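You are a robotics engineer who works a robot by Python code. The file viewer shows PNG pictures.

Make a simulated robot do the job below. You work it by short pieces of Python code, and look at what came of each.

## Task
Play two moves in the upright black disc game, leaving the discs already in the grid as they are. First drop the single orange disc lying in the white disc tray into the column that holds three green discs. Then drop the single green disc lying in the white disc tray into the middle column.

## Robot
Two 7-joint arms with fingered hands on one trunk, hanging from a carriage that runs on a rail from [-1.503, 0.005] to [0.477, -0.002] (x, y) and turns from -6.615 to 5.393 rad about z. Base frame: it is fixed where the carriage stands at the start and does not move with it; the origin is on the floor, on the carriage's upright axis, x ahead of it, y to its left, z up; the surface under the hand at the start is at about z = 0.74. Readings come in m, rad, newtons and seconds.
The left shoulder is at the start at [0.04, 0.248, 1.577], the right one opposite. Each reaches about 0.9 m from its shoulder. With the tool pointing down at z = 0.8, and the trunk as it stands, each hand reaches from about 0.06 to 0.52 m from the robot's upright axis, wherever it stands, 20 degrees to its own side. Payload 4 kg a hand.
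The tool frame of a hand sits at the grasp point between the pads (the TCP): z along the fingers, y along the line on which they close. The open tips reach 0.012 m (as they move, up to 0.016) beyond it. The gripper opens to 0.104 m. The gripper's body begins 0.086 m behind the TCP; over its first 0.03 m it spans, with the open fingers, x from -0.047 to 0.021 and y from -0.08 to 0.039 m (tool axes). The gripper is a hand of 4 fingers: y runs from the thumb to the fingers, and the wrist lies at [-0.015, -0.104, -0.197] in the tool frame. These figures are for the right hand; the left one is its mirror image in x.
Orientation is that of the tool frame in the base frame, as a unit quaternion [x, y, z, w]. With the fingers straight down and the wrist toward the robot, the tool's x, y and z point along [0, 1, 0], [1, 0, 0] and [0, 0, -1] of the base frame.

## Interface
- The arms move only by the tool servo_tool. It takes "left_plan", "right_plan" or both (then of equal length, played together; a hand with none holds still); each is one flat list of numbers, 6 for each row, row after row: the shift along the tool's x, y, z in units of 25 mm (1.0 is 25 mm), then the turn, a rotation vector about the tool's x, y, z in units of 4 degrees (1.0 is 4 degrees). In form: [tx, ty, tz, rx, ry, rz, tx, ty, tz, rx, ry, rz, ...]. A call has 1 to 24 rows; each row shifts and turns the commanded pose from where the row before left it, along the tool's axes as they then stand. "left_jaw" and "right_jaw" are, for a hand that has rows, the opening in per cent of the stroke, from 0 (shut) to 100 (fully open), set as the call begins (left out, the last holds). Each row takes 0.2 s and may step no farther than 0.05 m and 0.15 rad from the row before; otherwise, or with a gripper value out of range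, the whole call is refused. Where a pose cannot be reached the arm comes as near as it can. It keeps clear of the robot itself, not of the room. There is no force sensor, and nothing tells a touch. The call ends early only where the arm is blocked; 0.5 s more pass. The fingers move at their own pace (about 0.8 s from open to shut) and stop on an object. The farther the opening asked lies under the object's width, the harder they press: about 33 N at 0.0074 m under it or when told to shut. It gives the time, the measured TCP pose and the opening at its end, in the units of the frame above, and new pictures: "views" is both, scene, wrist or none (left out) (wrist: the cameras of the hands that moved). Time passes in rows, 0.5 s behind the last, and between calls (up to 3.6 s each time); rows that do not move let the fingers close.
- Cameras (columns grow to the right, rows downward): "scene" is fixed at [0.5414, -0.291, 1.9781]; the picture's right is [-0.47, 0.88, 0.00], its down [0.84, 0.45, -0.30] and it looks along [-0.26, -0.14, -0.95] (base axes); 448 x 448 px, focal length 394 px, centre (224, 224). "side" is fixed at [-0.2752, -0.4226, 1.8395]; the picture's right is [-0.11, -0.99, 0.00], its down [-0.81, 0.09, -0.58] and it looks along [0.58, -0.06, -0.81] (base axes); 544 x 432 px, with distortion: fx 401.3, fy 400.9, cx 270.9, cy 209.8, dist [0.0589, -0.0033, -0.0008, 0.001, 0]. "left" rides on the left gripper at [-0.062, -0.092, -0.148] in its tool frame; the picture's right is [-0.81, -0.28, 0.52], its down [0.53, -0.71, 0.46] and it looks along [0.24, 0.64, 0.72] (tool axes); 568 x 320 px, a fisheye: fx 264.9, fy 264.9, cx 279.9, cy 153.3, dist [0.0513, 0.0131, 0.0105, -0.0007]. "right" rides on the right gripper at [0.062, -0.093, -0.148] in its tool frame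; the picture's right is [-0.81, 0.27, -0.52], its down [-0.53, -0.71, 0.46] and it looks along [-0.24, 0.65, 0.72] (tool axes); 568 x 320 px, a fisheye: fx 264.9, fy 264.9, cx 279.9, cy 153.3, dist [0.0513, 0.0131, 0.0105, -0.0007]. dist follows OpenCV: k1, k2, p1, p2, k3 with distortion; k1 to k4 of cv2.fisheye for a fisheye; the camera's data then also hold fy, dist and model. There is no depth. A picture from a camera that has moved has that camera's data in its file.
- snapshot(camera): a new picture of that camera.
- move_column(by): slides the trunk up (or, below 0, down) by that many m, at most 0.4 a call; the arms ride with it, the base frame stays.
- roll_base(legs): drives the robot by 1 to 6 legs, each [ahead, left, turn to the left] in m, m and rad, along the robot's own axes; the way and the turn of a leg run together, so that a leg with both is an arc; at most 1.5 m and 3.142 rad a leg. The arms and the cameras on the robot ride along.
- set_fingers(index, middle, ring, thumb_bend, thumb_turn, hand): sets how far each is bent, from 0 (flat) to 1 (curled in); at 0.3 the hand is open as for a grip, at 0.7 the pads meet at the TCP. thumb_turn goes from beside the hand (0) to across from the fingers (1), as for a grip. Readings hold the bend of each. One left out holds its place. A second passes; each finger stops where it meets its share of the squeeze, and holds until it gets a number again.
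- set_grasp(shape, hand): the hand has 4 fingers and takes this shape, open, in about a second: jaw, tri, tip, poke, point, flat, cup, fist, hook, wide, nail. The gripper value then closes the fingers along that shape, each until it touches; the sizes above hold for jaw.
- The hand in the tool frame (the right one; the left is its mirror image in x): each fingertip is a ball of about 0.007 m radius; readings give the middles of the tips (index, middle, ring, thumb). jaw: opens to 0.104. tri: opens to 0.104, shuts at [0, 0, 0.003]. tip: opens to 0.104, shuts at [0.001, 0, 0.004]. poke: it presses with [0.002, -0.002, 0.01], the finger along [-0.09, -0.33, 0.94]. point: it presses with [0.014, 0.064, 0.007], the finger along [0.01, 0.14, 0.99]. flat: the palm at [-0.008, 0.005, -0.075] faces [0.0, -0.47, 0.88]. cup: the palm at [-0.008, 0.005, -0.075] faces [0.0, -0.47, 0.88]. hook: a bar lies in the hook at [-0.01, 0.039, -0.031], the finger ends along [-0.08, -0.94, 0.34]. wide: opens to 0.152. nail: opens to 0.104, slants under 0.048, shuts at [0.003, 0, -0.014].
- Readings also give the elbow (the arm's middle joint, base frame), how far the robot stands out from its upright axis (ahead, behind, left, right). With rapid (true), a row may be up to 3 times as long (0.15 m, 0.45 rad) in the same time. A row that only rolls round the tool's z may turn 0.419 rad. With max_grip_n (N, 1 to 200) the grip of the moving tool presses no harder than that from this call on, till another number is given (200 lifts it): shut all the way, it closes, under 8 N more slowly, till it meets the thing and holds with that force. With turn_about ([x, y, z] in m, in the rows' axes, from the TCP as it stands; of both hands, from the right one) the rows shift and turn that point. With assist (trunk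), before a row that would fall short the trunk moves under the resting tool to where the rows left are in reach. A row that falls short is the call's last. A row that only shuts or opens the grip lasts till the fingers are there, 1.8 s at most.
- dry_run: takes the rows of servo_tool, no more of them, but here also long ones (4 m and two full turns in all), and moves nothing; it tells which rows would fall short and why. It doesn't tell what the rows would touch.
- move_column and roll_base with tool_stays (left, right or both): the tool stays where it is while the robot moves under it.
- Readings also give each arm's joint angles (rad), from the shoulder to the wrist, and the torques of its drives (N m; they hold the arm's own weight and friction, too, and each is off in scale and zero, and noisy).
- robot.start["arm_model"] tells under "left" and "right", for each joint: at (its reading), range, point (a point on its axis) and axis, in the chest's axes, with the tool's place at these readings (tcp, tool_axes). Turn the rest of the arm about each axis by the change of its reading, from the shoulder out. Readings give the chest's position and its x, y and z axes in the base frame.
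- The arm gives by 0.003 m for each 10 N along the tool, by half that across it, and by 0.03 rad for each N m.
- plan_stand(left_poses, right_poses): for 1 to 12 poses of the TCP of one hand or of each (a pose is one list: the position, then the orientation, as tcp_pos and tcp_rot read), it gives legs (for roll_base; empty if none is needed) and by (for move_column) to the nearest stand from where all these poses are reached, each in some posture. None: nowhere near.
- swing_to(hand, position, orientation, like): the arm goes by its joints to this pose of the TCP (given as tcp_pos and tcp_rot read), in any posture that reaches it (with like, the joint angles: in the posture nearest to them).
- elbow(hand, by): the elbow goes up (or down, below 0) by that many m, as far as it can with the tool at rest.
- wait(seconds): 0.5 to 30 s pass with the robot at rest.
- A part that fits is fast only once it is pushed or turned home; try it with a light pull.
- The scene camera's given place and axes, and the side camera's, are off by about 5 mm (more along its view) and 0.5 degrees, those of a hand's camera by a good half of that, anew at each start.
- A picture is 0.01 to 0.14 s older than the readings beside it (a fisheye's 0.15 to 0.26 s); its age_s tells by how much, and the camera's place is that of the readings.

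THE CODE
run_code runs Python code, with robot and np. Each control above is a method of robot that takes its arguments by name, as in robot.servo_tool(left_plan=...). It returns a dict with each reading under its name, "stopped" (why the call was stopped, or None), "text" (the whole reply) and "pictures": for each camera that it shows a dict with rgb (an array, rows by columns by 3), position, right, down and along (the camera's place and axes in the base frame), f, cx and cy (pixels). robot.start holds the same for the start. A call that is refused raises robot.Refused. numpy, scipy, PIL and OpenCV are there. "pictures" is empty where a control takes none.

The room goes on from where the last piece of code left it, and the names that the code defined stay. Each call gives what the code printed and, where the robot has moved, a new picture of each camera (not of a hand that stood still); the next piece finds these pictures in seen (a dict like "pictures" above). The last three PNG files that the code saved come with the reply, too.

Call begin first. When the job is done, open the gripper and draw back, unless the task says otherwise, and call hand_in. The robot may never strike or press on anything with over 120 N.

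Request:
begin()

```text
The code runs in /workdir/runs/start0.
t: 0.0
left_tcp_pos: [0.5053, -0.0248, 1.2231]
left_tcp_rot: [0.707, 0.707, 0.0, 0.0]
left_finger_gap: 0.1036
left_shape: jaw
left_bend: [0.3, 0.3, 0.3, 0.3, 0.97]
left_fingertips: [[-0.0057, 0.0574, 0.0029], [0.0111, 0.0589, 0.0039], [0.0282, 0.0605, -0.0007], [0.0003, -0.0594, 0.0018]]
left_joint angles: [0.852, 0.311, -1.25, 1.791, 0.291, -1.56, 1.248]
left_joint torques: [15.47, -3.32, 8.33, 4.92, -0.57, 0.4, 0.02]
left_elbow: [0.2848, 0.3166, 1.373]
right_tcp_pos: [0.3378, -0.3946, 1.2837]
right_tcp_rot: [0.707, 0.708, 0.0, 0.0]
right_finger_gap: 0.1035
right_shape: jaw
right_bend: [0.3, 0.3, 0.3, 0.3, 0.97]
right_fingertips: [[0.0059, 0.0579, 0.0031], [-0.0112, 0.0594, 0.0042], [-0.0282, 0.0594, 0.0001], [0.0001, -0.0591, 0.0018]]
right_joint angles: [0.574, 2.046, -1.141, 2.51, 0.641, -0.532, 1.199]
right_joint torques: [4.84, 11.77, 4.82, 0.78, -0.19, 0.28, 0.17]
right_elbow: [-0.0148, -0.5517, 1.6875]
trunk travel left (down, up): [-0.699, 0.064]
robot x, y, heading: [0.003, -0.0012, -0.003]
stands out: [0.582, 0.099, 0.385, 0.624]
chest position: [0.0003, -0.0008, 1.5767]
chest axes: [[1.0, 0.0, 0.0], [0.0, 1.0, 0.0], [0.0, 0.0, 1.0]]
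at 0 s; pictures: scene, right, left, side
```

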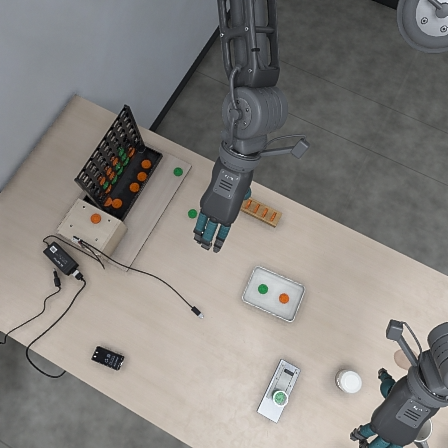

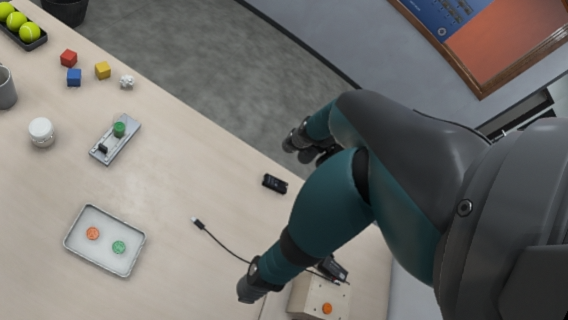

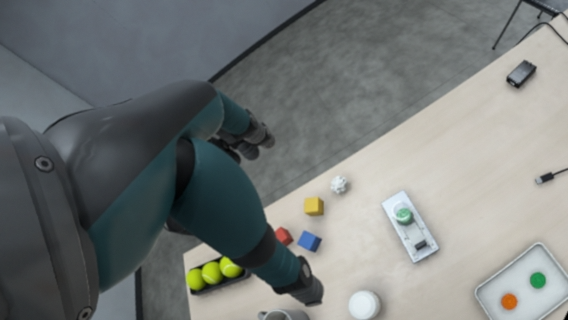

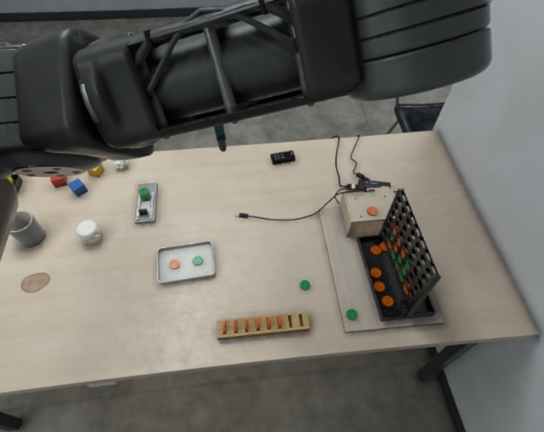

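```python
import cv2, numpy as np
from PIL import Image
print(robot.start.keys())
P=robot.start['pictures']
for k,v in P.items():
    print(k,{a:(b if a!='rgb' else b.shape) for a,b in v.items()})
print(robot.start['arm_model'])
def crop(img,x0,y0,x1,y1,s,name):
    c=img[y0:y1,x0:x1]
    c=cv2.resize(c,None,fx=s,fy=s,interpolation=cv2.INTER_CUBIC)
    Image.fromarray(c).save(name)
crop(P['scene']['rgb'],40,90,220,280,5,'a.png')
crop(P['side']['rgb'],310,170,470,340,6,'b.png')
crop(P['side']['rgb'],140,220,330,350,5,'c.png')
```

```text
dict_keys(['stopped', 'text', 't', 'left_tcp_pos', 'left_tcp_rot', 'left_finger_gap', 'left_shape', 'left_bend', 'left_fingertips', 'left_joint angles', 'left_joint torques', 'left_elbow', 'right_tcp_pos', 'right_tcp_rot', 'right_finger_gap', 'right_shape', 'right_bend', 'right_fingertips', 'right_joint angles', 'right_joint torques', 'right_elbow', 'trunk travel left (down, up)', 'robot x, y, heading', 'stands out', 'chest position', 'chest axes', 'pictures', 'arm_model'])
scene {'position': array([ 0.5414, -0.291 ,  1.9781]), 'right': array([-0.4739,  0.8806,  0.    ]), 'down': array([ 0.8407,  0.4524, -0.2977]), 'along': array([-0.2621, -0.1411, -0.9547]), 'f': 393.6, 'cx': 224.0, 'cy': 224.0, 'age_s': 0.031, 'rgb': (448, 448, 3)}
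right {'position': array([ 0.2434, -0.3317,  1.4311]), 'right': array([ 0.2742, -0.8105,  0.5176]), 'down': array([-0.7137, -0.5323, -0.4554]), 'along': array([ 0.6447, -0.2445, -0.7244]), 'f': 264.9, 'cx': 279.9, 'cy': 153.3, 'fy': 264.9, 'dist': array([ 0.0513,  0.0131,  0.0105, -0.0007]), 'model': 'fisheye', 'age_s': 0.221, 'rgb': (320, 568, 3)}
left {'position': array([ 0.4136, -0.088 ,  1.3707]), 'right': array([-0.275 , -0.81  , -0.5181]), 'down': array([-0.7142,  0.5328, -0.454 ]), 'along': array([ 0.6438,  0.2452, -0.725 ]), 'f': 264.9, 'cx': 279.9, 'cy': 153.3, 'fy': 264.9, 'dist': array([ 0.0513,  0.0131,  0.0105, -0.0007]), 'model': 'fisheye', 'age_s': 0.235, 'rgb': (320, 568, 3)}
side {'position': array([-0.2752, -0.4226,  1.8395]), 'right': array([-0.1061, -0.9944,  0.    ]), 'down': array([-0.8066,  0.0861, -0.5847]), 'along': array([ 0.5814, -0.0621, -0.8112]), 'f': 401.3, 'cx': 270.9, 'cy': 209.8, 'fy': 400.9, 'dist': array([ 0.0589, -0.0033, -0.0008,  0.001 ,  0.    ]), 'model': 'radial', 'age_s': 0.028, 'rgb': (432, 544, 3)}
{'left': {'at': [0.85102, 0.30997, -1.25, 1.79001, 0.29164, -1.5598, 1.24843], 'range': [[-1.15192, 2.96706], [-0.40143, 2.56563], [-2.56563, 2.56563], [0.03491, 2.51327], [-2.86234, 2.86234], [-2.00713, 2.00713], [-3.00197, 3.00197]], 'point': [[0.04, 0.1765, 0.0], [0.04, 0.2483, 0.0], [0.1097, 0.278, -0.0611], [0.2855, 0.3194, -0.2023], [0.339, 0.2158, -0.2004], [0.4011, -0.0109, -0.1569], [0.4342, -0.0109, -0.2008]], 'axis': [[0.0, -1.0, 0.0], [0.6592, 0.0, 0.7519], [-0.7161, -0.305, 0.6278], [-0.5533, -0.3004, -0.777], [-0.2596, 0.9484, -0.1818], [-0.7575, -0.3168, -0.5708], [-0.6018, 0.0, 0.7986]], 'slides': [False, False, False, False, False, False, False], 'tcp': [0.5055, -0.0259, -0.3542], 'tool_axes': [[0.0, 1.0, 0.0001], [1.0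, 0.0, 0.0], [0.0, 0.0001, -1.0]]}, 'right': {'at': [0.57404, 2.045, -1.14179, 2.50996, 0.64141, -0.53198, 1.19974], 'range': [[-1.15192, 2.96706], [-0.40143, 2.56563], [-2.56563, 2.56563], [0.03491, 2.51327], [-2.86234, 2.86234], [-2.00713, 2.00713], [-3.00197, 3.00197]], 'point': [[0.04, -0.1765, 0.0], [0.04, -0.2483, 0.0], [0.0159, -0.3349, 0.0373], [-0.0162, -0.5497, 0.1105], [0.0738, -0.523, 0.0412], [0.2329, -0.41, -0.0967], [0.266, -0.4099, -0.1406]], 'axis': [[0.0, -1.0, 0.0], [-0.8397, 0.0, -0.543], [-0.2479, -0.8897, 0.3834], [0.5627, 0.1899, 0.8046], [0.6657, 0.4729, -0.5772], [0.7441, -0.3626, 0.5611], [0.6021, 0.0002, -0.7984]], 'slides': [False, False, False, False, False, False, False], 'tcp': [0.3374, -0.3949, -0.2939], 'tool_axes': [[-0.0001, 1.0, 0.0002], [1.0, 0.0001, 0.0004], [0.0004, 0.0002, -1.0]]}}
at 0 s; pictures: a.png, b.png, c.png
```

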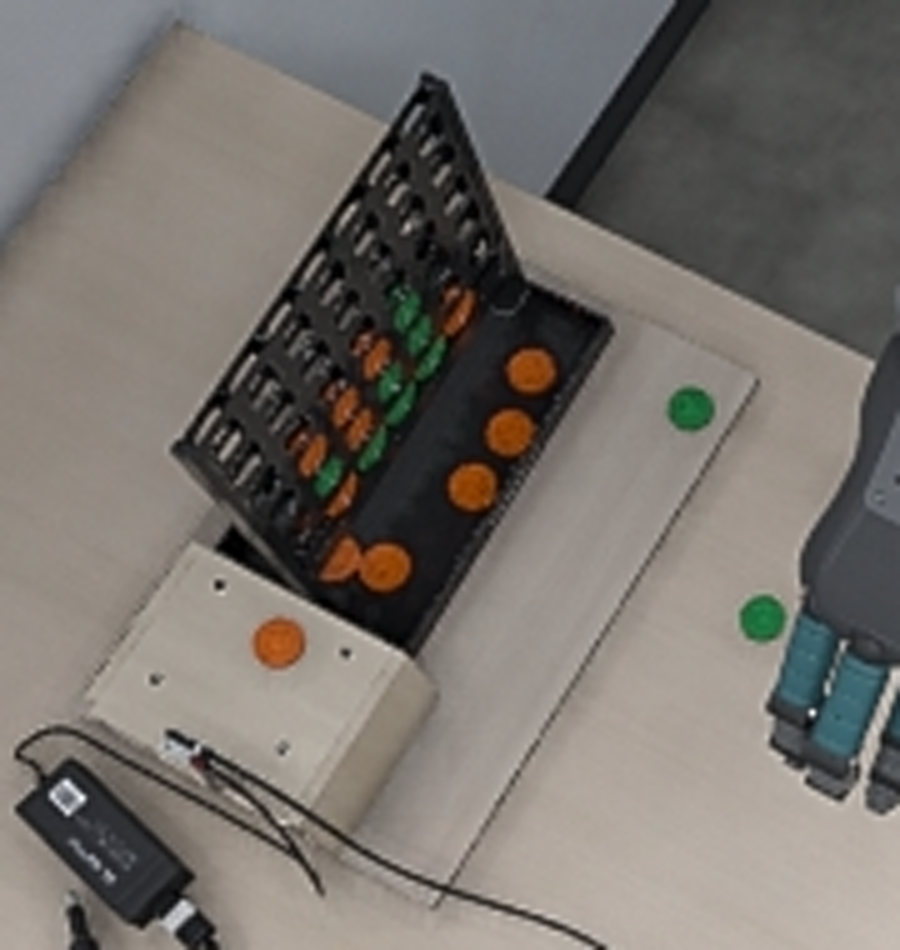

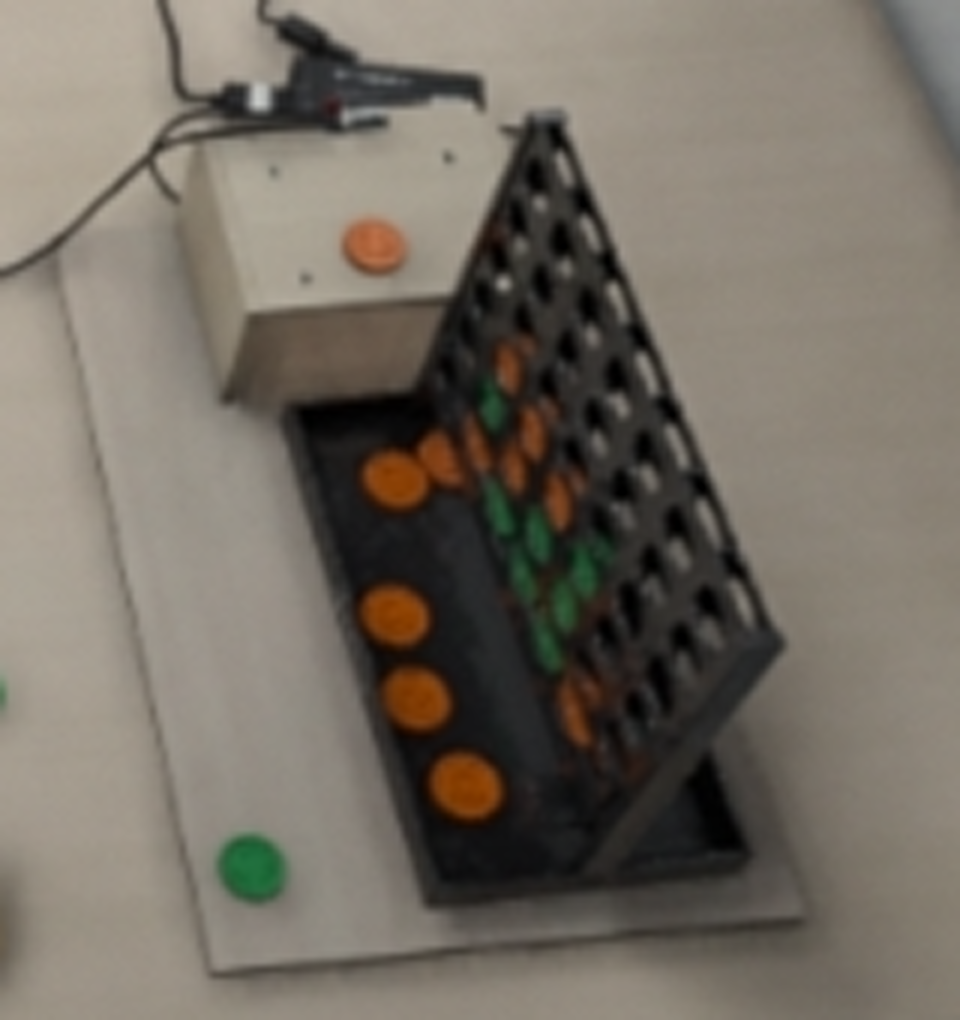

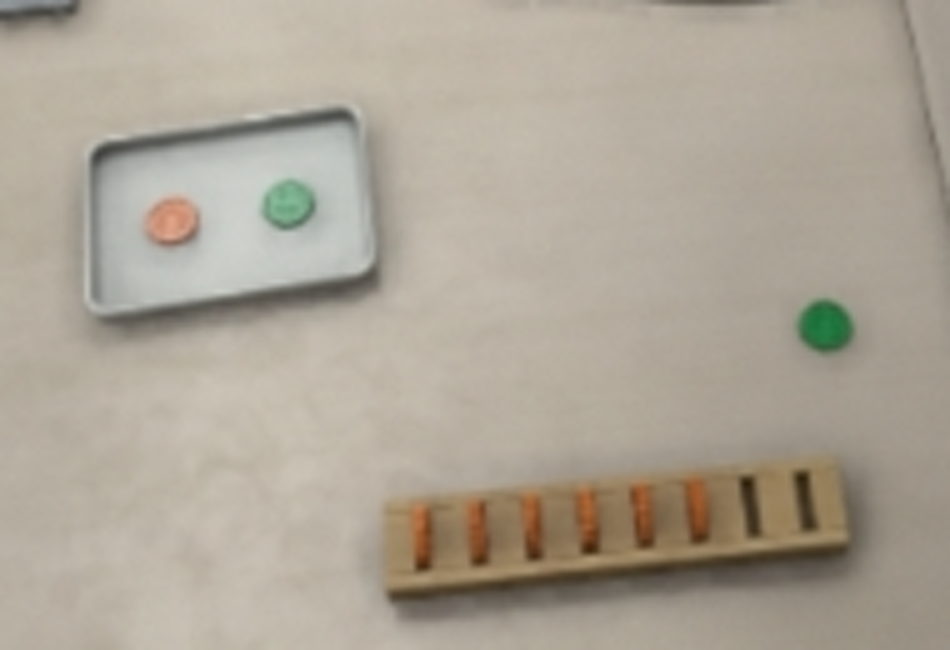

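```python
from scipy.spatial.transform import Rotation as Rot
from scipy.optimize import least_squares
np.set_printoptions(precision=4,suppress=True,linewidth=150)
def Kof(c): return np.array([[c['f'],0,c['cx']],[0,c.get('fy',c['f']),c['cy']],[0,0,1.]])
def Rof(c): return np.array([c['right'],c['down'],c['along']]).T
def ray(c,uv):
    p=np.array(uv,float).reshape(1,1,2); m=c.get('model')
    if m=='fisheye': q=cv2.fisheye.undistortPoints(p,Kof(c),np.array(c['dist'],float))
    elif m=='radial': q=cv2.undistortPoints(p,Kof(c),np.array(c['dist'],float))
    else: q=cv2.undistortPoints(p,Kof(c),None)
    d=Rof(c)@np.array([q[0,0,0],q[0,0,1],1.]); return d/np.linalg.norm(d)
def proj(c,X):
    X=np.atleast_2d(np.array(X,float)); Y=(X-c['position'])@Rof(c); m=c.get('model'); K=Kof(c)
    if m=='fisheye':
        r=np.hypot(Y[:,0],Y[:,1]); th=np.arctan2(r,Y[:,2]); k=c['dist']
        td=th*(1+k[0]*th**2+k[1]*th**4+k[2]*th**6+k[3]*th**8)
        return np.c_[K[0,0]*td*Y[:,0]/r+K[0,2],K[1,1]*td*Y[:,1]/r+K[1,2]]
    d=np.array(c['dist'],float) if m=='radial' else np.zeros(5)
    return cv2.projectPoints(Y.reshape(-1,1,3),np.zeros(3),np.zeros(3),K,d)[0].reshape(-1,2)
def onz(c,uv,z):
    d=ray(c,uv); return c['position']+d*(z-c['position'][2])/d[2]
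def tri(obs):
    A=np.zeros((3,3));b=np.zeros(3)
    for c,uv in obs:
        d=ray(c,uv);M=np.eye(3)-np.outer(d,d);A+=M;b+=M@c['position']
    X=np.linalg.solve(A,b)
    return X,np.array([np.linalg.norm(proj(c,X)[0]-np.array(uv)) for c,uv in obs])
def uc(p,x0,y0,s): return ((p[0]+.5)/s-.5+x0,(p[1]+.5)/s-.5+y0)
def blobs(img,col,minA=15):
    h=cv2.cvtColor(img,cv2.COLOR_RGB2HSV)
    if col=='o': m=(h[...,0]>3)&(h[...,0]<18)&(h[...,1]>100)&(h[...,2]>90)
    else: m=(h[...,0]>55)&(h[...,0]<90)&(h[...,1]>70)&(h[...,2]>50)
    n,l,st,ce=cv2.connectedComponentsWithStats(m.astype(np.uint8))
    return [(ce[i].round(1),st[i]) for i in range(1,n) if st[i,4]>minA]
for k in P:
    print(k)
    for col in 'og':
        for b in blobs(P[k]['rgb'],col,30): print('  ',col,b)
sc,sd=P['scene'],P['side']
print('near top',tri([(sc,uc((432,78),40,90,5)),(sd,uc((772,640),310,170,6))]))
print('far top',tri([(sc,uc((180,450),40,90,5)),(sd,uc((547,118),310,170,6))]))
print('box disc',tri([(sc,uc((279,642),40,90,5)),(sd,uc((374,245),310,170,6))]))
print('green disc',tri([(sc,uc((690,409),40,90,5)),(sd,uc((252,868),310,170,6))]))
print('board corner',tri([(sc,uc((757,378),40,90,5)),(sd,uc((212,972),310,170,6))]))
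```

```text
scene
   o (array([145.8, 163.6]), array([142, 160,   9,   8,  61], dtype=int32))
   o (array([110. , 173.1]), array([107, 168,   7,  12,  42], dtype=int32))
   o (array([141.4, 176. ]), array([137, 172,  10,   9,  63], dtype=int32))
   o (array([134. , 186.9]), array([130, 183,   9,   9,  67], dtype=int32))
   o (array([113.4, 202.5]), array([104, 198,  18,  10, 116], dtype=int32))
   o (array([260.1, 211.2]), array([242, 199,  37,  28, 434], dtype=int32))
   o (array([ 95.3, 218.3]), array([ 90, 214,  11,  10,  84], dtype=int32))
   o (array([283.6, 298.1]), array([279, 294,  10,  10,  76], dtype=int32))
   g (array([123.2, 156.2]), array([119, 148,  10,  18,  69], dtype=int32))
   g (array([177.8, 171.4]), array([174, 168,   9,   8,  58], dtype=int32))
   g (array([192.1, 213.3]), array([188, 209,   9,   9,  63], dtype=int32))
   g (array([262.5, 288.6]), array([258, 284,  10,  10,  76], dtype=int32))
   g (array([279.4, 396.4]), array([275, 392,   9,   9,  59], dtype=int32))
right
   o (array([494.8,  37.4]), array([ 441,    0,  102,   83, 4910], dtype=int32))
   o (array([68.5, 58.5]), array([60, 49, 17, 17, 96], dtype=int32))
   o (array([ 91.8, 232.7]), array([ 87, 227,  11,  13, 104], dtype=int32))
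   o (array([326.8, 308.1]), array([322, 303,  10,  11,  90], dtype=int32))
   g (array([118.9, 127.5]), array([114, 122,  11,  13, 105], dtype=int32))
   g (array([118. , 246.6]), array([113, 241,  11,  12,  99], dtype=int32))
left
   o (array([508.8, 301.4]), array([501, 294,  16,  16, 199], dtype=int32))
   g (array([404.3, 214.4]), array([398, 209,  13,  15,  94], dtype=int32))
   g (array([537.5, 279.9]), array([530, 272,  16,  17, 207], dtype=int32))
side
   o (array([ 58.3, 179.8]), array([ 51, 176,  16,  10, 103], dtype=int32))
   o (array([371.8, 210.8]), array([367, 207,  11,   9,  74], dtype=int32))
   o (array([378. , 248.4]), array([371, 243,  16,  11, 107], dtype=int32))
   o (array([375.5, 272. ]), array([371, 268,  10,   9,  75], dtype=int32))
   o (array([379.2, 286. ]), array([375, 282,  10,   9,  76], dtype=int32))
   o (array([387.1, 300.5]), array([382, 296,  11,  10,  88], dtype=int32))
   o (array([279.7, 321.3]), array([275, 315,  10,  14, 102], dtype=int32))
   o (array([257.2, 322.8]), array([253, 317,   9,  14,  86], dtype=int32))
   o (array([268.7, 322.6]), array([265, 316,  11,  14,  95], dtype=int32))
   o (array([246.2, 324.2]), array([243, 318,   8,  15,  75], dtype=int32))
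   o (array([223.9, 326.6]), array([221, 320,   7,  15,  74], dtype=int32))
   o (array([234.9, 325.8]), array([232, 320,   7,  14,  76], dtype=int32))
   g (array([144.2, 193.1]), array([139, 188,  10,  12,  89], dtype=int32))
   g (array([405.7, 267. ]), array([402, 261,  10,  14,  57], dtype=int32))
   g (array([304.6, 284.8]), array([300, 280,  10,  10,  77], dtype=int32))
   g (array([351.6, 314.2]), array([347, 309,  11,  11,  92], dtype=int32))
near top (array([ 0.0964, -0.8441,  1.0099]), array([1.0243, 1.3392]))
far top (array([ 0.3535, -0.8387,  1.0068]), array([1.7488, 1.8024]))
box disc (array([ 0.399 , -0.8042,  0.8519]), array([1.0264, 1.0574]))
green disc (array([ 0.1183, -0.6927,  0.7633]), array([1.0616, 1.3285]))
board corner (array([ 0.0747, -0.6657,  0.7575]), array([1.1898, 1.5295]))
at 0 s; pictures: none, as the robot has not moved
```

```python
lf,rt=P['left'],P['right']
so=uc((172,220),140,220,5); sg=uc((289,203),140,220,5)
print(so,sg)
print('orange',tri([(sc,(283.6,298.1)),(sd,so),(rt,(91.8,232.7)),(lf,(508.8,301.4))]))
print('green',tri([(sc,(262.5,288.6)),(sd,sg),(rt,(118,246.6)),(lf,(537.5,279.9))]))
print('orange',tri([(sc,(283.6,298.1)),(sd,so)]))
print('green',tri([(sc,(262.5,288.6)),(sd,sg)]))
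print('orange',tri([(rt,(91.8,232.7)),(lf,(508.8,301.4))]))
print('green',tri([(rt,(118,246.6)),(lf,(537.5,279.9))]))
print('green table',tri([(sc,(192.1,213.3)),(sd,(304.6,284.8))]))
for p in [(88,150),(358,105),(377,272),(92,315)]:
    print('tray',onz(sd,uc(p,140,220,5),0.76))
for p in [(385,500),(835,458),(848,540),(390,590),(750,505),(804,500),(697,508)]:
    print('rack',onz(sd,uc(p,140,220,5),0.765))
print(robot.start['text'])
```

```text
(174.0, 263.6) (197.4, 260.2)
orange (array([ 0.3262, -0.1994,  0.7641]), array([1.4823, 1.7394, 2.9212, 0.9497]))
green (array([ 0.3307, -0.2686,  0.764 ]), array([1.4579, 1.5799, 2.6982, 0.8308]))
orange (array([ 0.3297, -0.1959,  0.7618]), array([0.6391, 0.6853]))
green (array([ 0.3343, -0.2656,  0.7609]), array([0.6626, 0.709 ]))
orange (array([ 0.3232, -0.2027,  0.7535]), array([0.268 , 0.2947]))
green (array([ 0.3279, -0.2724,  0.7545]), array([0.3649, 0.4226]))
green table (array([ 0.2226, -0.5781,  0.7552]), array([0.9677, 1.1189]))
tray [ 0.3851 -0.1406  0.76  ]
tray [ 0.3997 -0.3062  0.76  ]
tray [ 0.2823 -0.3153  0.76  ]
tray [ 0.2727 -0.1497  0.76  ]
rack [ 0.1408 -0.317   0.765 ]
rack [ 0.1382 -0.5666  0.765 ]
rack [ 0.0919 -0.5662  0.765 ]
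rack [ 0.0912 -0.3185  0.765 ]
rack [ 0.1166 -0.516   0.765 ]
rack [ 0.1163 -0.5458  0.765 ]
rack [ 0.1179 -0.4868  0.765 ]
t: 0.0
left_tcp_pos: [0.5053, -0.0248, 1.2231]
left_tcp_rot: [0.707, 0.707, 0.0, 0.0]
left_finger_gap: 0.1036
left_shape: jaw
left_bend: [0.3, 0.3, 0.3, 0.3, 0.97]
left_fingertips: [[-0.0057, 0.0574, 0.0029], [0.0111, 0.0589, 0.0039], [0.0282, 0.0605, -0.0007], [0.0003, -0.0594, 0.0018]]
left_joint angles: [0.852, 0.311, -1.25, 1.791, 0.291, -1.56, 1.248]
left_joint torques: [15.47, -3.32, 8.33, 4.92, -0.57, 0.4, 0.02]
left_elbow: [0.2848, 0.3166, 1.373]
right_tcp_pos: [0.3378, -0.3946, 1.2837]
right_tcp_rot: [0.707, 0.708, 0.0, 0.0]
right_finger_gap: 0.1035
right_shape: jaw
right_bend: [0.3, 0.3, 0.3, 0.3, 0.97]
right_fingertips: [[0.0059, 0.0579, 0.0031], [-0.0112, 0.0594, 0.0042], [-0.0282, 0.0594, 0.0001], [0.0001, -0.0591, 0.0018]]
right_joint angles: [0.574, 2.046, -1.141, 2.51, 0.641, -0.532, 1.199]
right_joint torques: [4.84, 11.77, 4.82, 0.78, -0.19, 0.28, 0.17]
right_elbow: [-0.0148, -0.5517, 1.6875]
trunk travel left (down, up): [-0.699, 0.064]
robot x, y, heading: [0.003, -0.0012, -0.003]
stands out: [0.582, 0.099, 0.385, 0.624]
chest position: [0.0003, -0.0008, 1.5767]
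chest axes: [[1.0, 0.0, 0.0], [0.0, 1.0, 0.0], [0.0, 0.0, 1.0]]
at 0 s; pictures: none, as the robot has not moved
```

```python
for p in [(435,130),(540,332),(0,395),(0,155)]: print('table',onz(sd,p,0.745))
S=dict(robot.start)
def upd(r):
    global S
    for k,v in r.items():
        if k!='pictures': S[k]=v
    if r.get('stopped'): print('STOPPED',r['stopped'])
    return r
def pose(h): return np.array(S[h+'_tcp_pos'],float),Rot.from_quat(S[h+'_tcp_rot'])
def rows_to(p0,R0,p1,R1,step=0.03,astep=0.12,n=None):
    dp=np.array(p1)-p0; rv=(R0.inv()*R1).as_rotvec()
    if n is None: n=max(1,int(np.ceil(max(np.linalg.norm(dp)/step,np.linalg.norm(rv)/astep))))
    rows=[];R=R0
    for i in range(n):
        rows.append(np.r_[R.inv().apply(dp/n)/0.025,np.degrees(rv/n)/4]); R=R*Rot.from_rotvec(rv/n)
    return rows
def flat(rows): return [float(x) for r in rows for x in r]
def goto(h,p1,R1=None,step=0.03,astep=0.12,jaw=None,quiet=False,**kw):
    p0,R0=pose(h)
    if R1 is None: R1=R0
    rows=rows_to(p0,R0,p1,R1,step,astep)
    while rows:
        a={h+'_plan':flat(rows[:24])}; rows=rows[24:]
        if jaw is not None: a[h+'_jaw']=jaw
        r=upd(robot.servo_tool(**a,**kw))
        if r.get('stopped'): break
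    p,R=pose(h)
    if not quiet: print(h,'at',p,'err',p-np.array(p1),'rot err deg',np.degrees((R*R1.inv()).as_rotvec()).round(2),'gap',S[h+'_finger_gap'])
    return r
def dry(h,p1,R1):
    p0,R0=pose(h); rows=rows_to(p0,R0,p1,R1,n=12)
    r=robot.dry_run(**{h+'_plan':flat(rows)}); print(r['text']); return r
def RM(x,y,z): return Rot.from_matrix(np.array([x,y,z],float).T)
Rdown=RM([0,1,0],[1,0,0],[0,0,-1])
Rins=RM([0,0,-1],[1,0,0],[0,-1,0])
dry('right',[0.24,-0.72,1.15],Rins)
dry('right',[0.22,-0.84,1.03],Rins)
dry('right',[0.326,-0.199,0.76],Rdown)
print(robot.plan_stand(right_poses=[[0.326,-0.199,0.755,*Rdown.as_quat()],[0.22,-0.84,1.02,*Rins.as_quat()]])['text'])
```

```text
table [ 0.8202 -1.1775  0.745 ]
table [ 0.0287 -1.1824  0.745 ]
table [0.0205 0.2165 0.745 ]
table [0.8569 0.4458 0.745 ]
every row is in reach
right fingertips at the last pose, as now bent (base frame): [[0.297, -0.723, 1.143], [0.298, -0.724, 1.16], [0.298, -0.72, 1.177], [0.18, -0.722, 1.149]]
every row is in reach
right fingertips at the last pose, as now bent (base frame): [[0.277, -0.843, 1.023], [0.278, -0.844, 1.04], [0.278, -0.84, 1.057], [0.16, -0.842, 1.029]]
every row is in reach
right fingertips at the last pose, as now bent (base frame): [[0.384, -0.193, 0.757], [0.385, -0.21, 0.756], [0.385, -0.227, 0.76], [0.267, -0.199, 0.758]]
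legs: []
by: -0.2
at 0 s; pictures: scene, side
```

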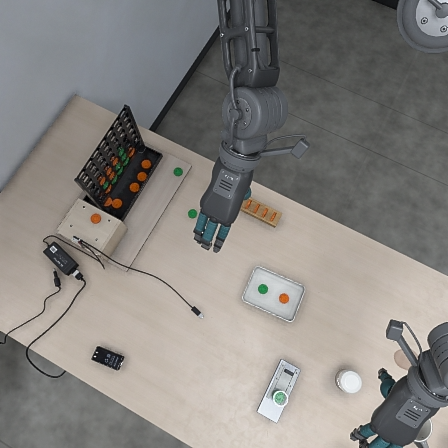

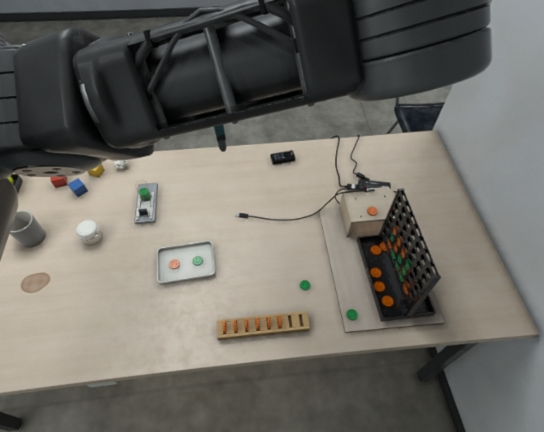

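```python
r=goto('right',[0.26,-0.70,1.13],Rins)
print(r['text'])
```

```text
right at [ 0.2602 -0.6994  1.1291] err [ 0.0002  0.0006 -0.0009] rot err deg [-0.11 -0.23  0.11] gap 0.1035
t: 3.2
left_tcp_pos: [0.5053, -0.0247, 1.2232]
left_tcp_rot: [0.707, 0.707, 0.0, 0.0]
left_finger_gap: 0.1036
left_shape: jaw
left_bend: [0.3, 0.3, 0.3, 0.3, 0.97]
left_fingertips: [[-0.0057, 0.0574, 0.0029], [0.0111, 0.0589, 0.0039], [0.0282, 0.0605, -0.0007], [0.0003, -0.0594, 0.0018]]
left_joint angles: [0.852, 0.309, -1.25, 1.791, 0.291, -1.56, 1.248]
left_joint torques: [15.12, -3.22, 8.21, 5.44, -0.64, 0.54, -0.01]
left_elbow: [0.2848, 0.3166, 1.373]
right_tcp_pos: [0.2602, -0.6994, 1.1291]
right_tcp_rot: [0.5, 0.499, -0.499, 0.502]
right_finger_gap: 0.1035
right_shape: jaw
right_bend: [0.3, 0.3, 0.3, 0.3, 0.97]
right_fingertips: [[0.0059, 0.0579, 0.0031], [-0.0112, 0.0594, 0.0042], [-0.0282, 0.0594, 0.0001], [0.0001, -0.0591, 0.0018]]
right_joint angles: [0.265, 1.354, -1.58, 1.599, -0.625, -1.618, 1.222]
right_joint torques: [5.24, 16.56, 2.37, 0.24, -0.18, -1.02, 0.16]
right_elbow: [0.0662, -0.5566, 1.4797]
right joints allow a turn about the tool's z of: [2.094, -4.014]
trunk travel left (down, up): [-0.699, 0.064]
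robot x, y, heading: [0.003, -0.0012, -0.003]
stands out: [0.582, 0.094, 0.385, 0.713]
chest position: [0.0003, -0.0007, 1.5768]
chest axes: [[1.0, 0.0, 0.0], [0.0, 1.0, 0.0001], [0.0, -0.0001, 1.0]]
at 3 s; pictures: scene, right, side
```

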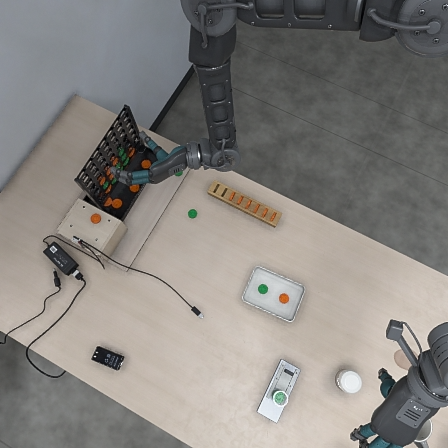

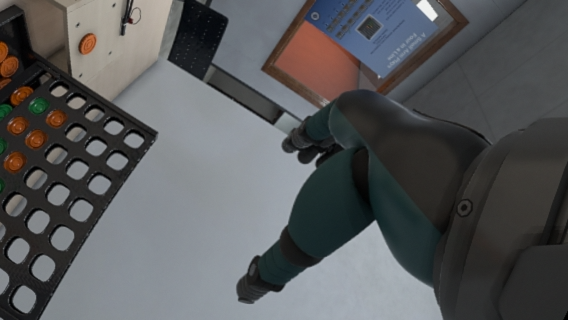

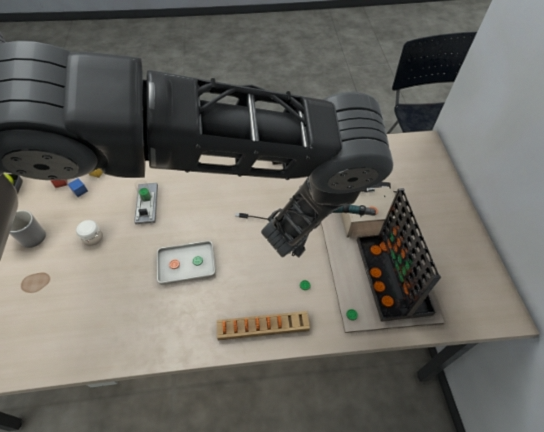

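```python
V={}
def snap(name,cam='right'):
    r=robot.snapshot(camera=cam)
    c=r['pictures'][cam]
    h=cam if cam in('left','right') else 'right'
    c=dict(c); c['tcp']=pose(h)
    V[name]=c; return c
def rectify(c,center,u,v,w,h,res):
    # orthoview of the plane through center spanned by u (right) and v (down)
    xs=(np.arange(int(w/res))-int(w/res)/2+.5)*res; ys=(np.arange(int(h/res))-int(h/res)/2+.5)*res
    X,Y=np.meshgrid(xs,ys)
    Pts=np.array(center)+X.reshape(-1,1)*np.array(u)+Y.reshape(-1,1)*np.array(v)
    q=proj(c,Pts).astype(np.float32)
    return cv2.remap(c['rgb'],q[:,0].reshape(X.shape),q[:,1].reshape(X.shape),cv2.INTER_CUBIC)
def save(img,name,s=1,gamma=None):
    if s!=1: img=cv2.resize(img,None,fx=s,fy=s,interpolation=cv2.INTER_CUBIC)
    if gamma: img=(255*(img/255.)**gamma).astype(np.uint8)
    Image.fromarray(img).save(name)
snap('g0')
r=goto('right',[0.25,-0.70,1.00],Rins)
robot.wait(seconds=0.5)
c=snap('g1')
save(c['rgb'],'a.png',2.5)
save(rectify(c,[0.225,-0.84,0.89],[-1,0,0],[0,0,-1],0.34,0.3,0.0004),'b.png')
```

```text
right at [ 0.2472 -0.7016  0.9992] err [-0.0028 -0.0016 -0.0008] rot err deg [0.   0.34 0.11] gap 0.1036
at 5 s; pictures: scene, right, side, a.png, b.png
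```

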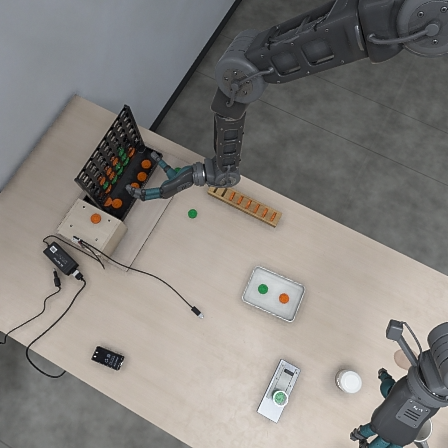

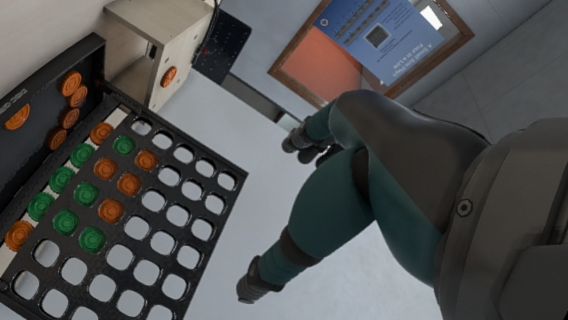

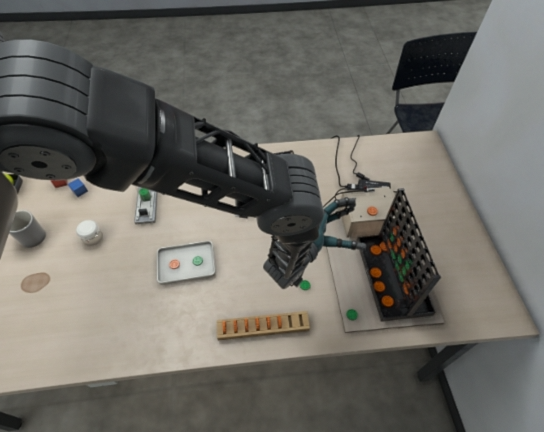

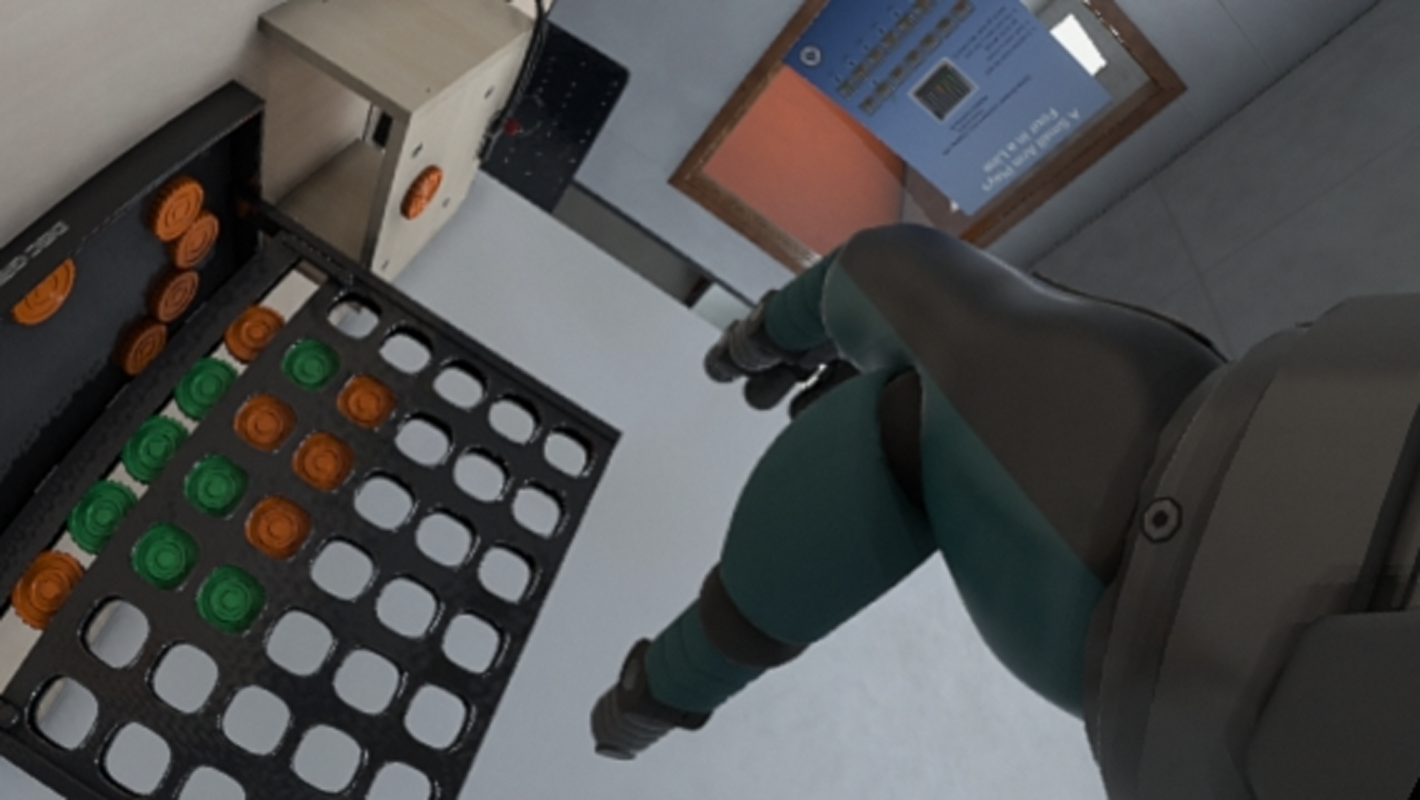

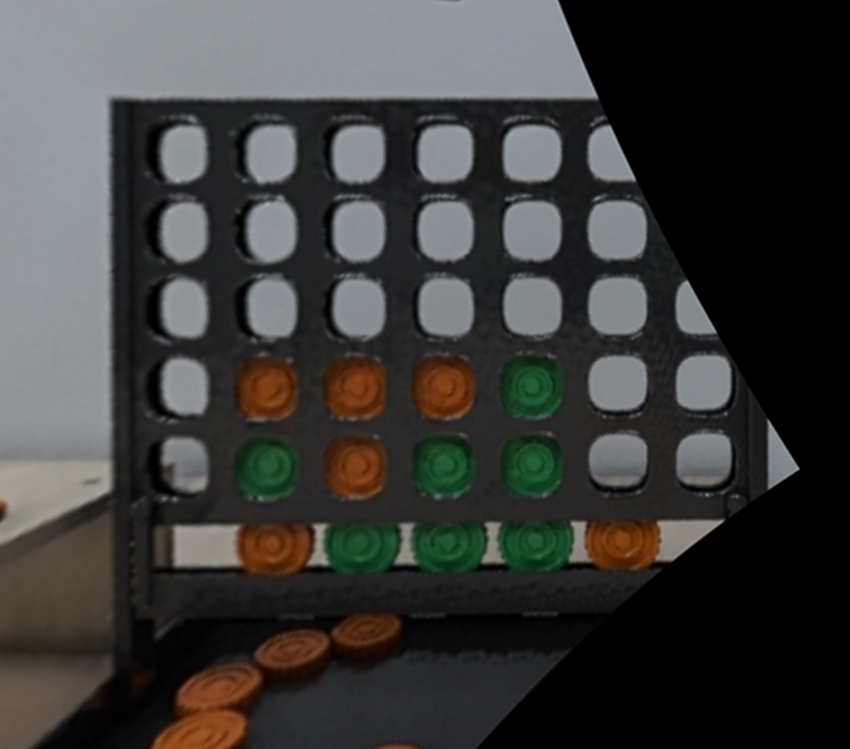

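```python
def settle(): upd(robot.wait(seconds=0.5))
goto('right',[0.19,-0.70,1.00],Rins); settle(); snap('g2')
goto('right',[0.19,-0.77,1.03],Rins); settle(); snap('g3')
goto('right',[0.26,-0.77,1.03],Rins); settle(); snap('g4')
R2=Rot.from_euler('x',35,degrees=True)*Rins
print(R2.as_matrix())
goto('right',[0.23,-0.77,1.04],R2); settle(); snap('g5')
save(np.vstack([np.hstack([V['g2']['rgb'],V['g3']['rgb']]),np.hstack([V['g4']['rgb'],V['g5']['rgb']])]),'a.png',1.4)
print(S['text'])
```

```text
right at [ 0.191  -0.6998  0.9992] err [ 0.001   0.0002 -0.0008] rot err deg [ 0.   -0.34 -0.34] gap 0.1036
right at [ 0.1902 -0.7694  1.0303] err [0.0002 0.0006 0.0003] rot err deg [0.   0.11 0.11] gap 0.1036
right at [ 0.2594 -0.7688  1.0307] err [-0.0006  0.0012  0.0007] rot err deg [0.34 0.34 0.  ] gap 0.1036
[[ 0.      1.      0.    ]
 [ 0.5736  0.     -0.8192]
 [-0.8192  0.     -0.5736]]
right at [ 0.2292 -0.7704  1.0381] err [-0.0008 -0.0004 -0.0019] rot err deg [0.09 0.04 0.07] gap 0.1036
t: 11.6
left_tcp_pos: [0.5053, -0.0247, 1.2231]
left_tcp_rot: [0.707, 0.707, 0.0, 0.0]
left_finger_gap: 0.1036
left_shape: jaw
left_bend: [0.3, 0.3, 0.3, 0.3, 0.97]
left_fingertips: [[-0.0057, 0.0574, 0.0029], [0.0111, 0.0589, 0.0039], [0.0282, 0.0605, -0.0007], [0.0003, -0.0594, 0.0018]]
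left_joint angles: [0.852, 0.311, -1.25, 1.791, 0.293, -1.562, 1.248]
left_joint torques: [15.39, -3.89, 8.08, 5.22, -0.62, 0.42, 0.03]
left_elbow: [0.2852, 0.3155, 1.3752]
right_tcp_pos: [0.2288, -0.7709, 1.0383]
right_tcp_rot: [0.627, 0.628, -0.326, 0.326]
right_finger_gap: 0.1036
right_shape: jaw
right_bend: [0.3, 0.3, 0.3, 0.3, 0.97]
right_fingertips: [[0.0059, 0.0579, 0.0031], [-0.0112, 0.0594, 0.0042], [-0.0282, 0.0594, 0.0001], [0.0001, -0.0591, 0.0018]]
right_joint angles: [0.209, 1.447, -1.576, 1.389, -0.677, -0.916, 1.833]
right_joint torques: [4.23, 19.33, 2.26, -1.33, 0.07, -1.02, 0.11]
right_elbow: [0.0535, -0.5644, 1.5056]
trunk travel left (down, up): [-0.699, 0.064]
robot x, y, heading: [0.003, -0.0012, -0.003]
stands out: [0.582, 0.094, 0.385, 0.797]
chest position: [0.0001, -0.0006, 1.576]
chest axes: [[1.0, 0.0, 0.0], [0.0, 1.0, 0.0], [0.0, 0.0, 1.0]]
at 12 s; pictures: scene, right, side, a.png
```

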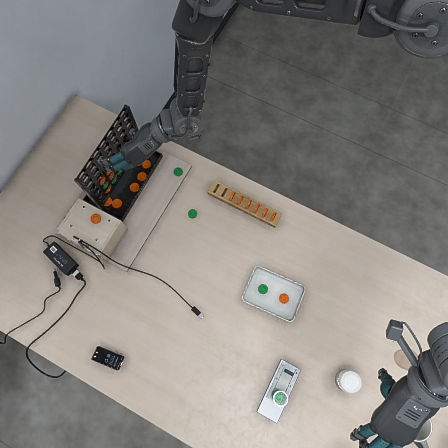

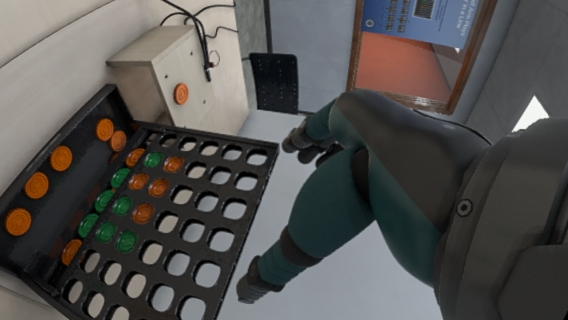

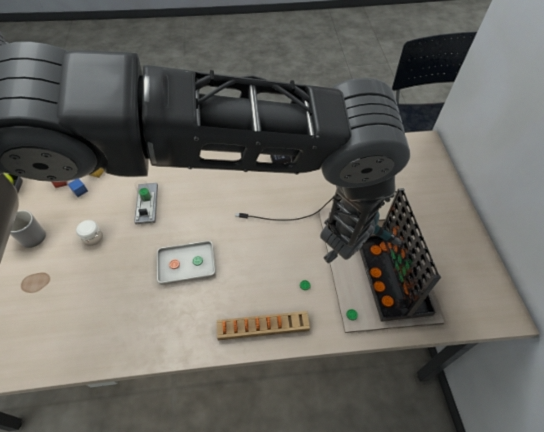

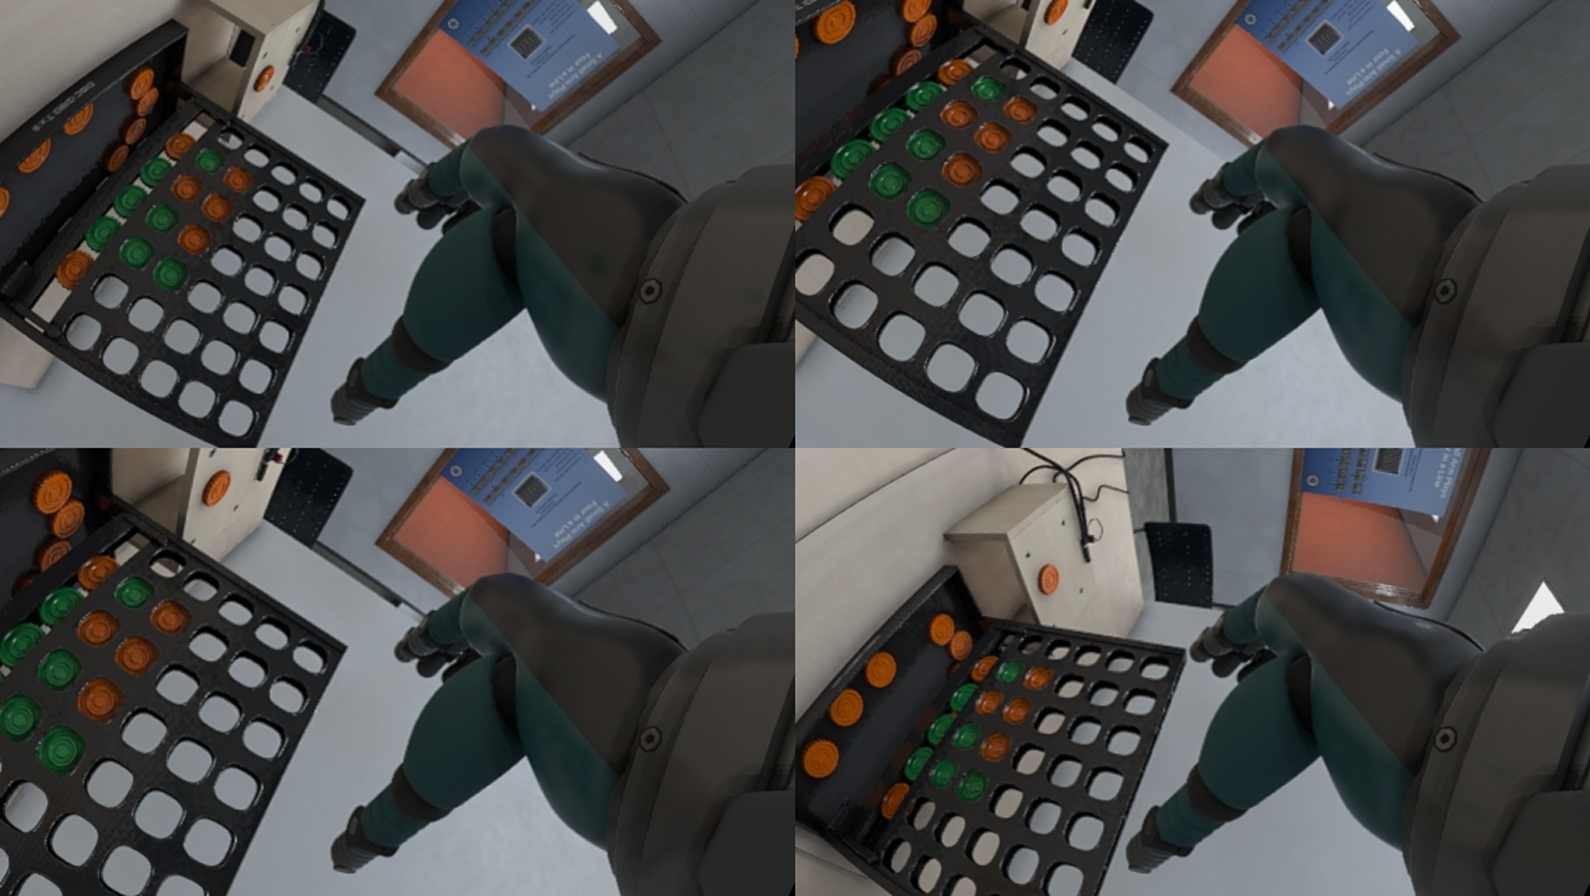

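```python
goto('right',[0.23,-0.77,1.08],R2)
dry('right',[0.25,-0.90,1.07],Rdown)
R3=Rot.from_euler('x',70,degrees=True)*Rins
goto('right',[0.24,-0.84,1.07],R3); settle(); snap('g6')
goto('right',[0.24,-0.902,1.06],Rdown); settle(); c=snap('g7')
print(c['position'])
save(c['rgb'],'a.png',2.5,0.7)
save(rectify(c,[0.225,-0.84,1.005],[-1,0,0],[0,1,0],0.30,0.06,0.0002),'b.png',1,0.6)
print(S['text'])
```

```text
right at [ 0.2317 -0.7693  1.0813] err [0.0017 0.0007 0.0013] rot err deg [0.09 0.04 0.07] gap 0.1036
right hand would fall short: row 6, 7, 8, 9, 10, 11, 12 (row 6: joint 7 at its end (1 is at the shoulder); short by 0.003 m and 0.017 rad; the last pose is in reach with the trunk moved by -0.25 m; with assist the robot looks for a place from which the rows are in reach)
right fingertips at the last pose, as now bent (base frame): [[0.307, -0.894, 1.066], [0.307, -0.911, 1.065], [0.307, -0.928, 1.069], [0.19, -0.9, 1.067]]
right at [ 0.2377 -0.8243  1.0715] err [-0.0023  0.0157  0.0015] rot err deg [-7.99  0.13 -0.19] gap 0.1036
right at [ 0.2373 -0.8242  1.0715] err [-0.0027  0.0778  0.0115] rot err deg [-28.07   0.08  -0.16] gap 0.1036
[ 0.1459 -0.6999  1.174 ]
t: 15.0
left_tcp_pos: [0.5053, -0.0248, 1.2231]
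left_tcp_rot: [0.707, 0.707, 0.0, 0.0]
left_finger_gap: 0.1036
left_shape: jaw
left_bend: [0.3, 0.3, 0.3, 0.3, 0.97]
left_fingertips: [[-0.0057, 0.0574, 0.0029], [0.0111, 0.0589, 0.0039], [0.0282, 0.0605, -0.0007], [0.0003, -0.0594, 0.0018]]
left_joint angles: [0.852, 0.309, -1.25, 1.791, 0.293, -1.562, 1.248]
left_joint torques: [14.87, -3.08, 8.51, 5.53, -0.58, 0.44, 0.02]
left_elbow: [0.2848, 0.3185, 1.3747]
right_tcp_pos: [0.2374, -0.8243, 1.0716]
right_tcp_rot: [0.687, 0.685, -0.172, 0.171]
right_finger_gap: 0.1036
right_shape: jaw
right_bend: [0.3, 0.3, 0.3, 0.3, 0.97]
right_fingertips: [[0.0059, 0.0579, 0.0031], [-0.0112, 0.0594, 0.0042], [-0.0282, 0.0594, 0.0001], [0.0001, -0.0591, 0.0018]]
right_joint angles: [0.234, 1.581, -1.524, 1.162, -1.566, -0.393, 2.998]
right_joint torques: [4.88, 22.76, 2.63, -3.61, 0.41, -0.69, 0.12]
right_elbow: [0.0485, -0.5728, 1.55]
trunk travel left (down, up): [-0.699, 0.064]
robot x, y, heading: [0.003, -0.0012, -0.003]
stands out: [0.582, 0.094, 0.385, 0.859]
chest position: [0.0001, -0.0006, 1.576]
chest axes: [[1.0, 0.0, 0.0], [0.0, 1.0, 0.0], [0.0, 0.0, 1.0]]
at 15 s; pictures: scene, right, side, a.png, b.png
```

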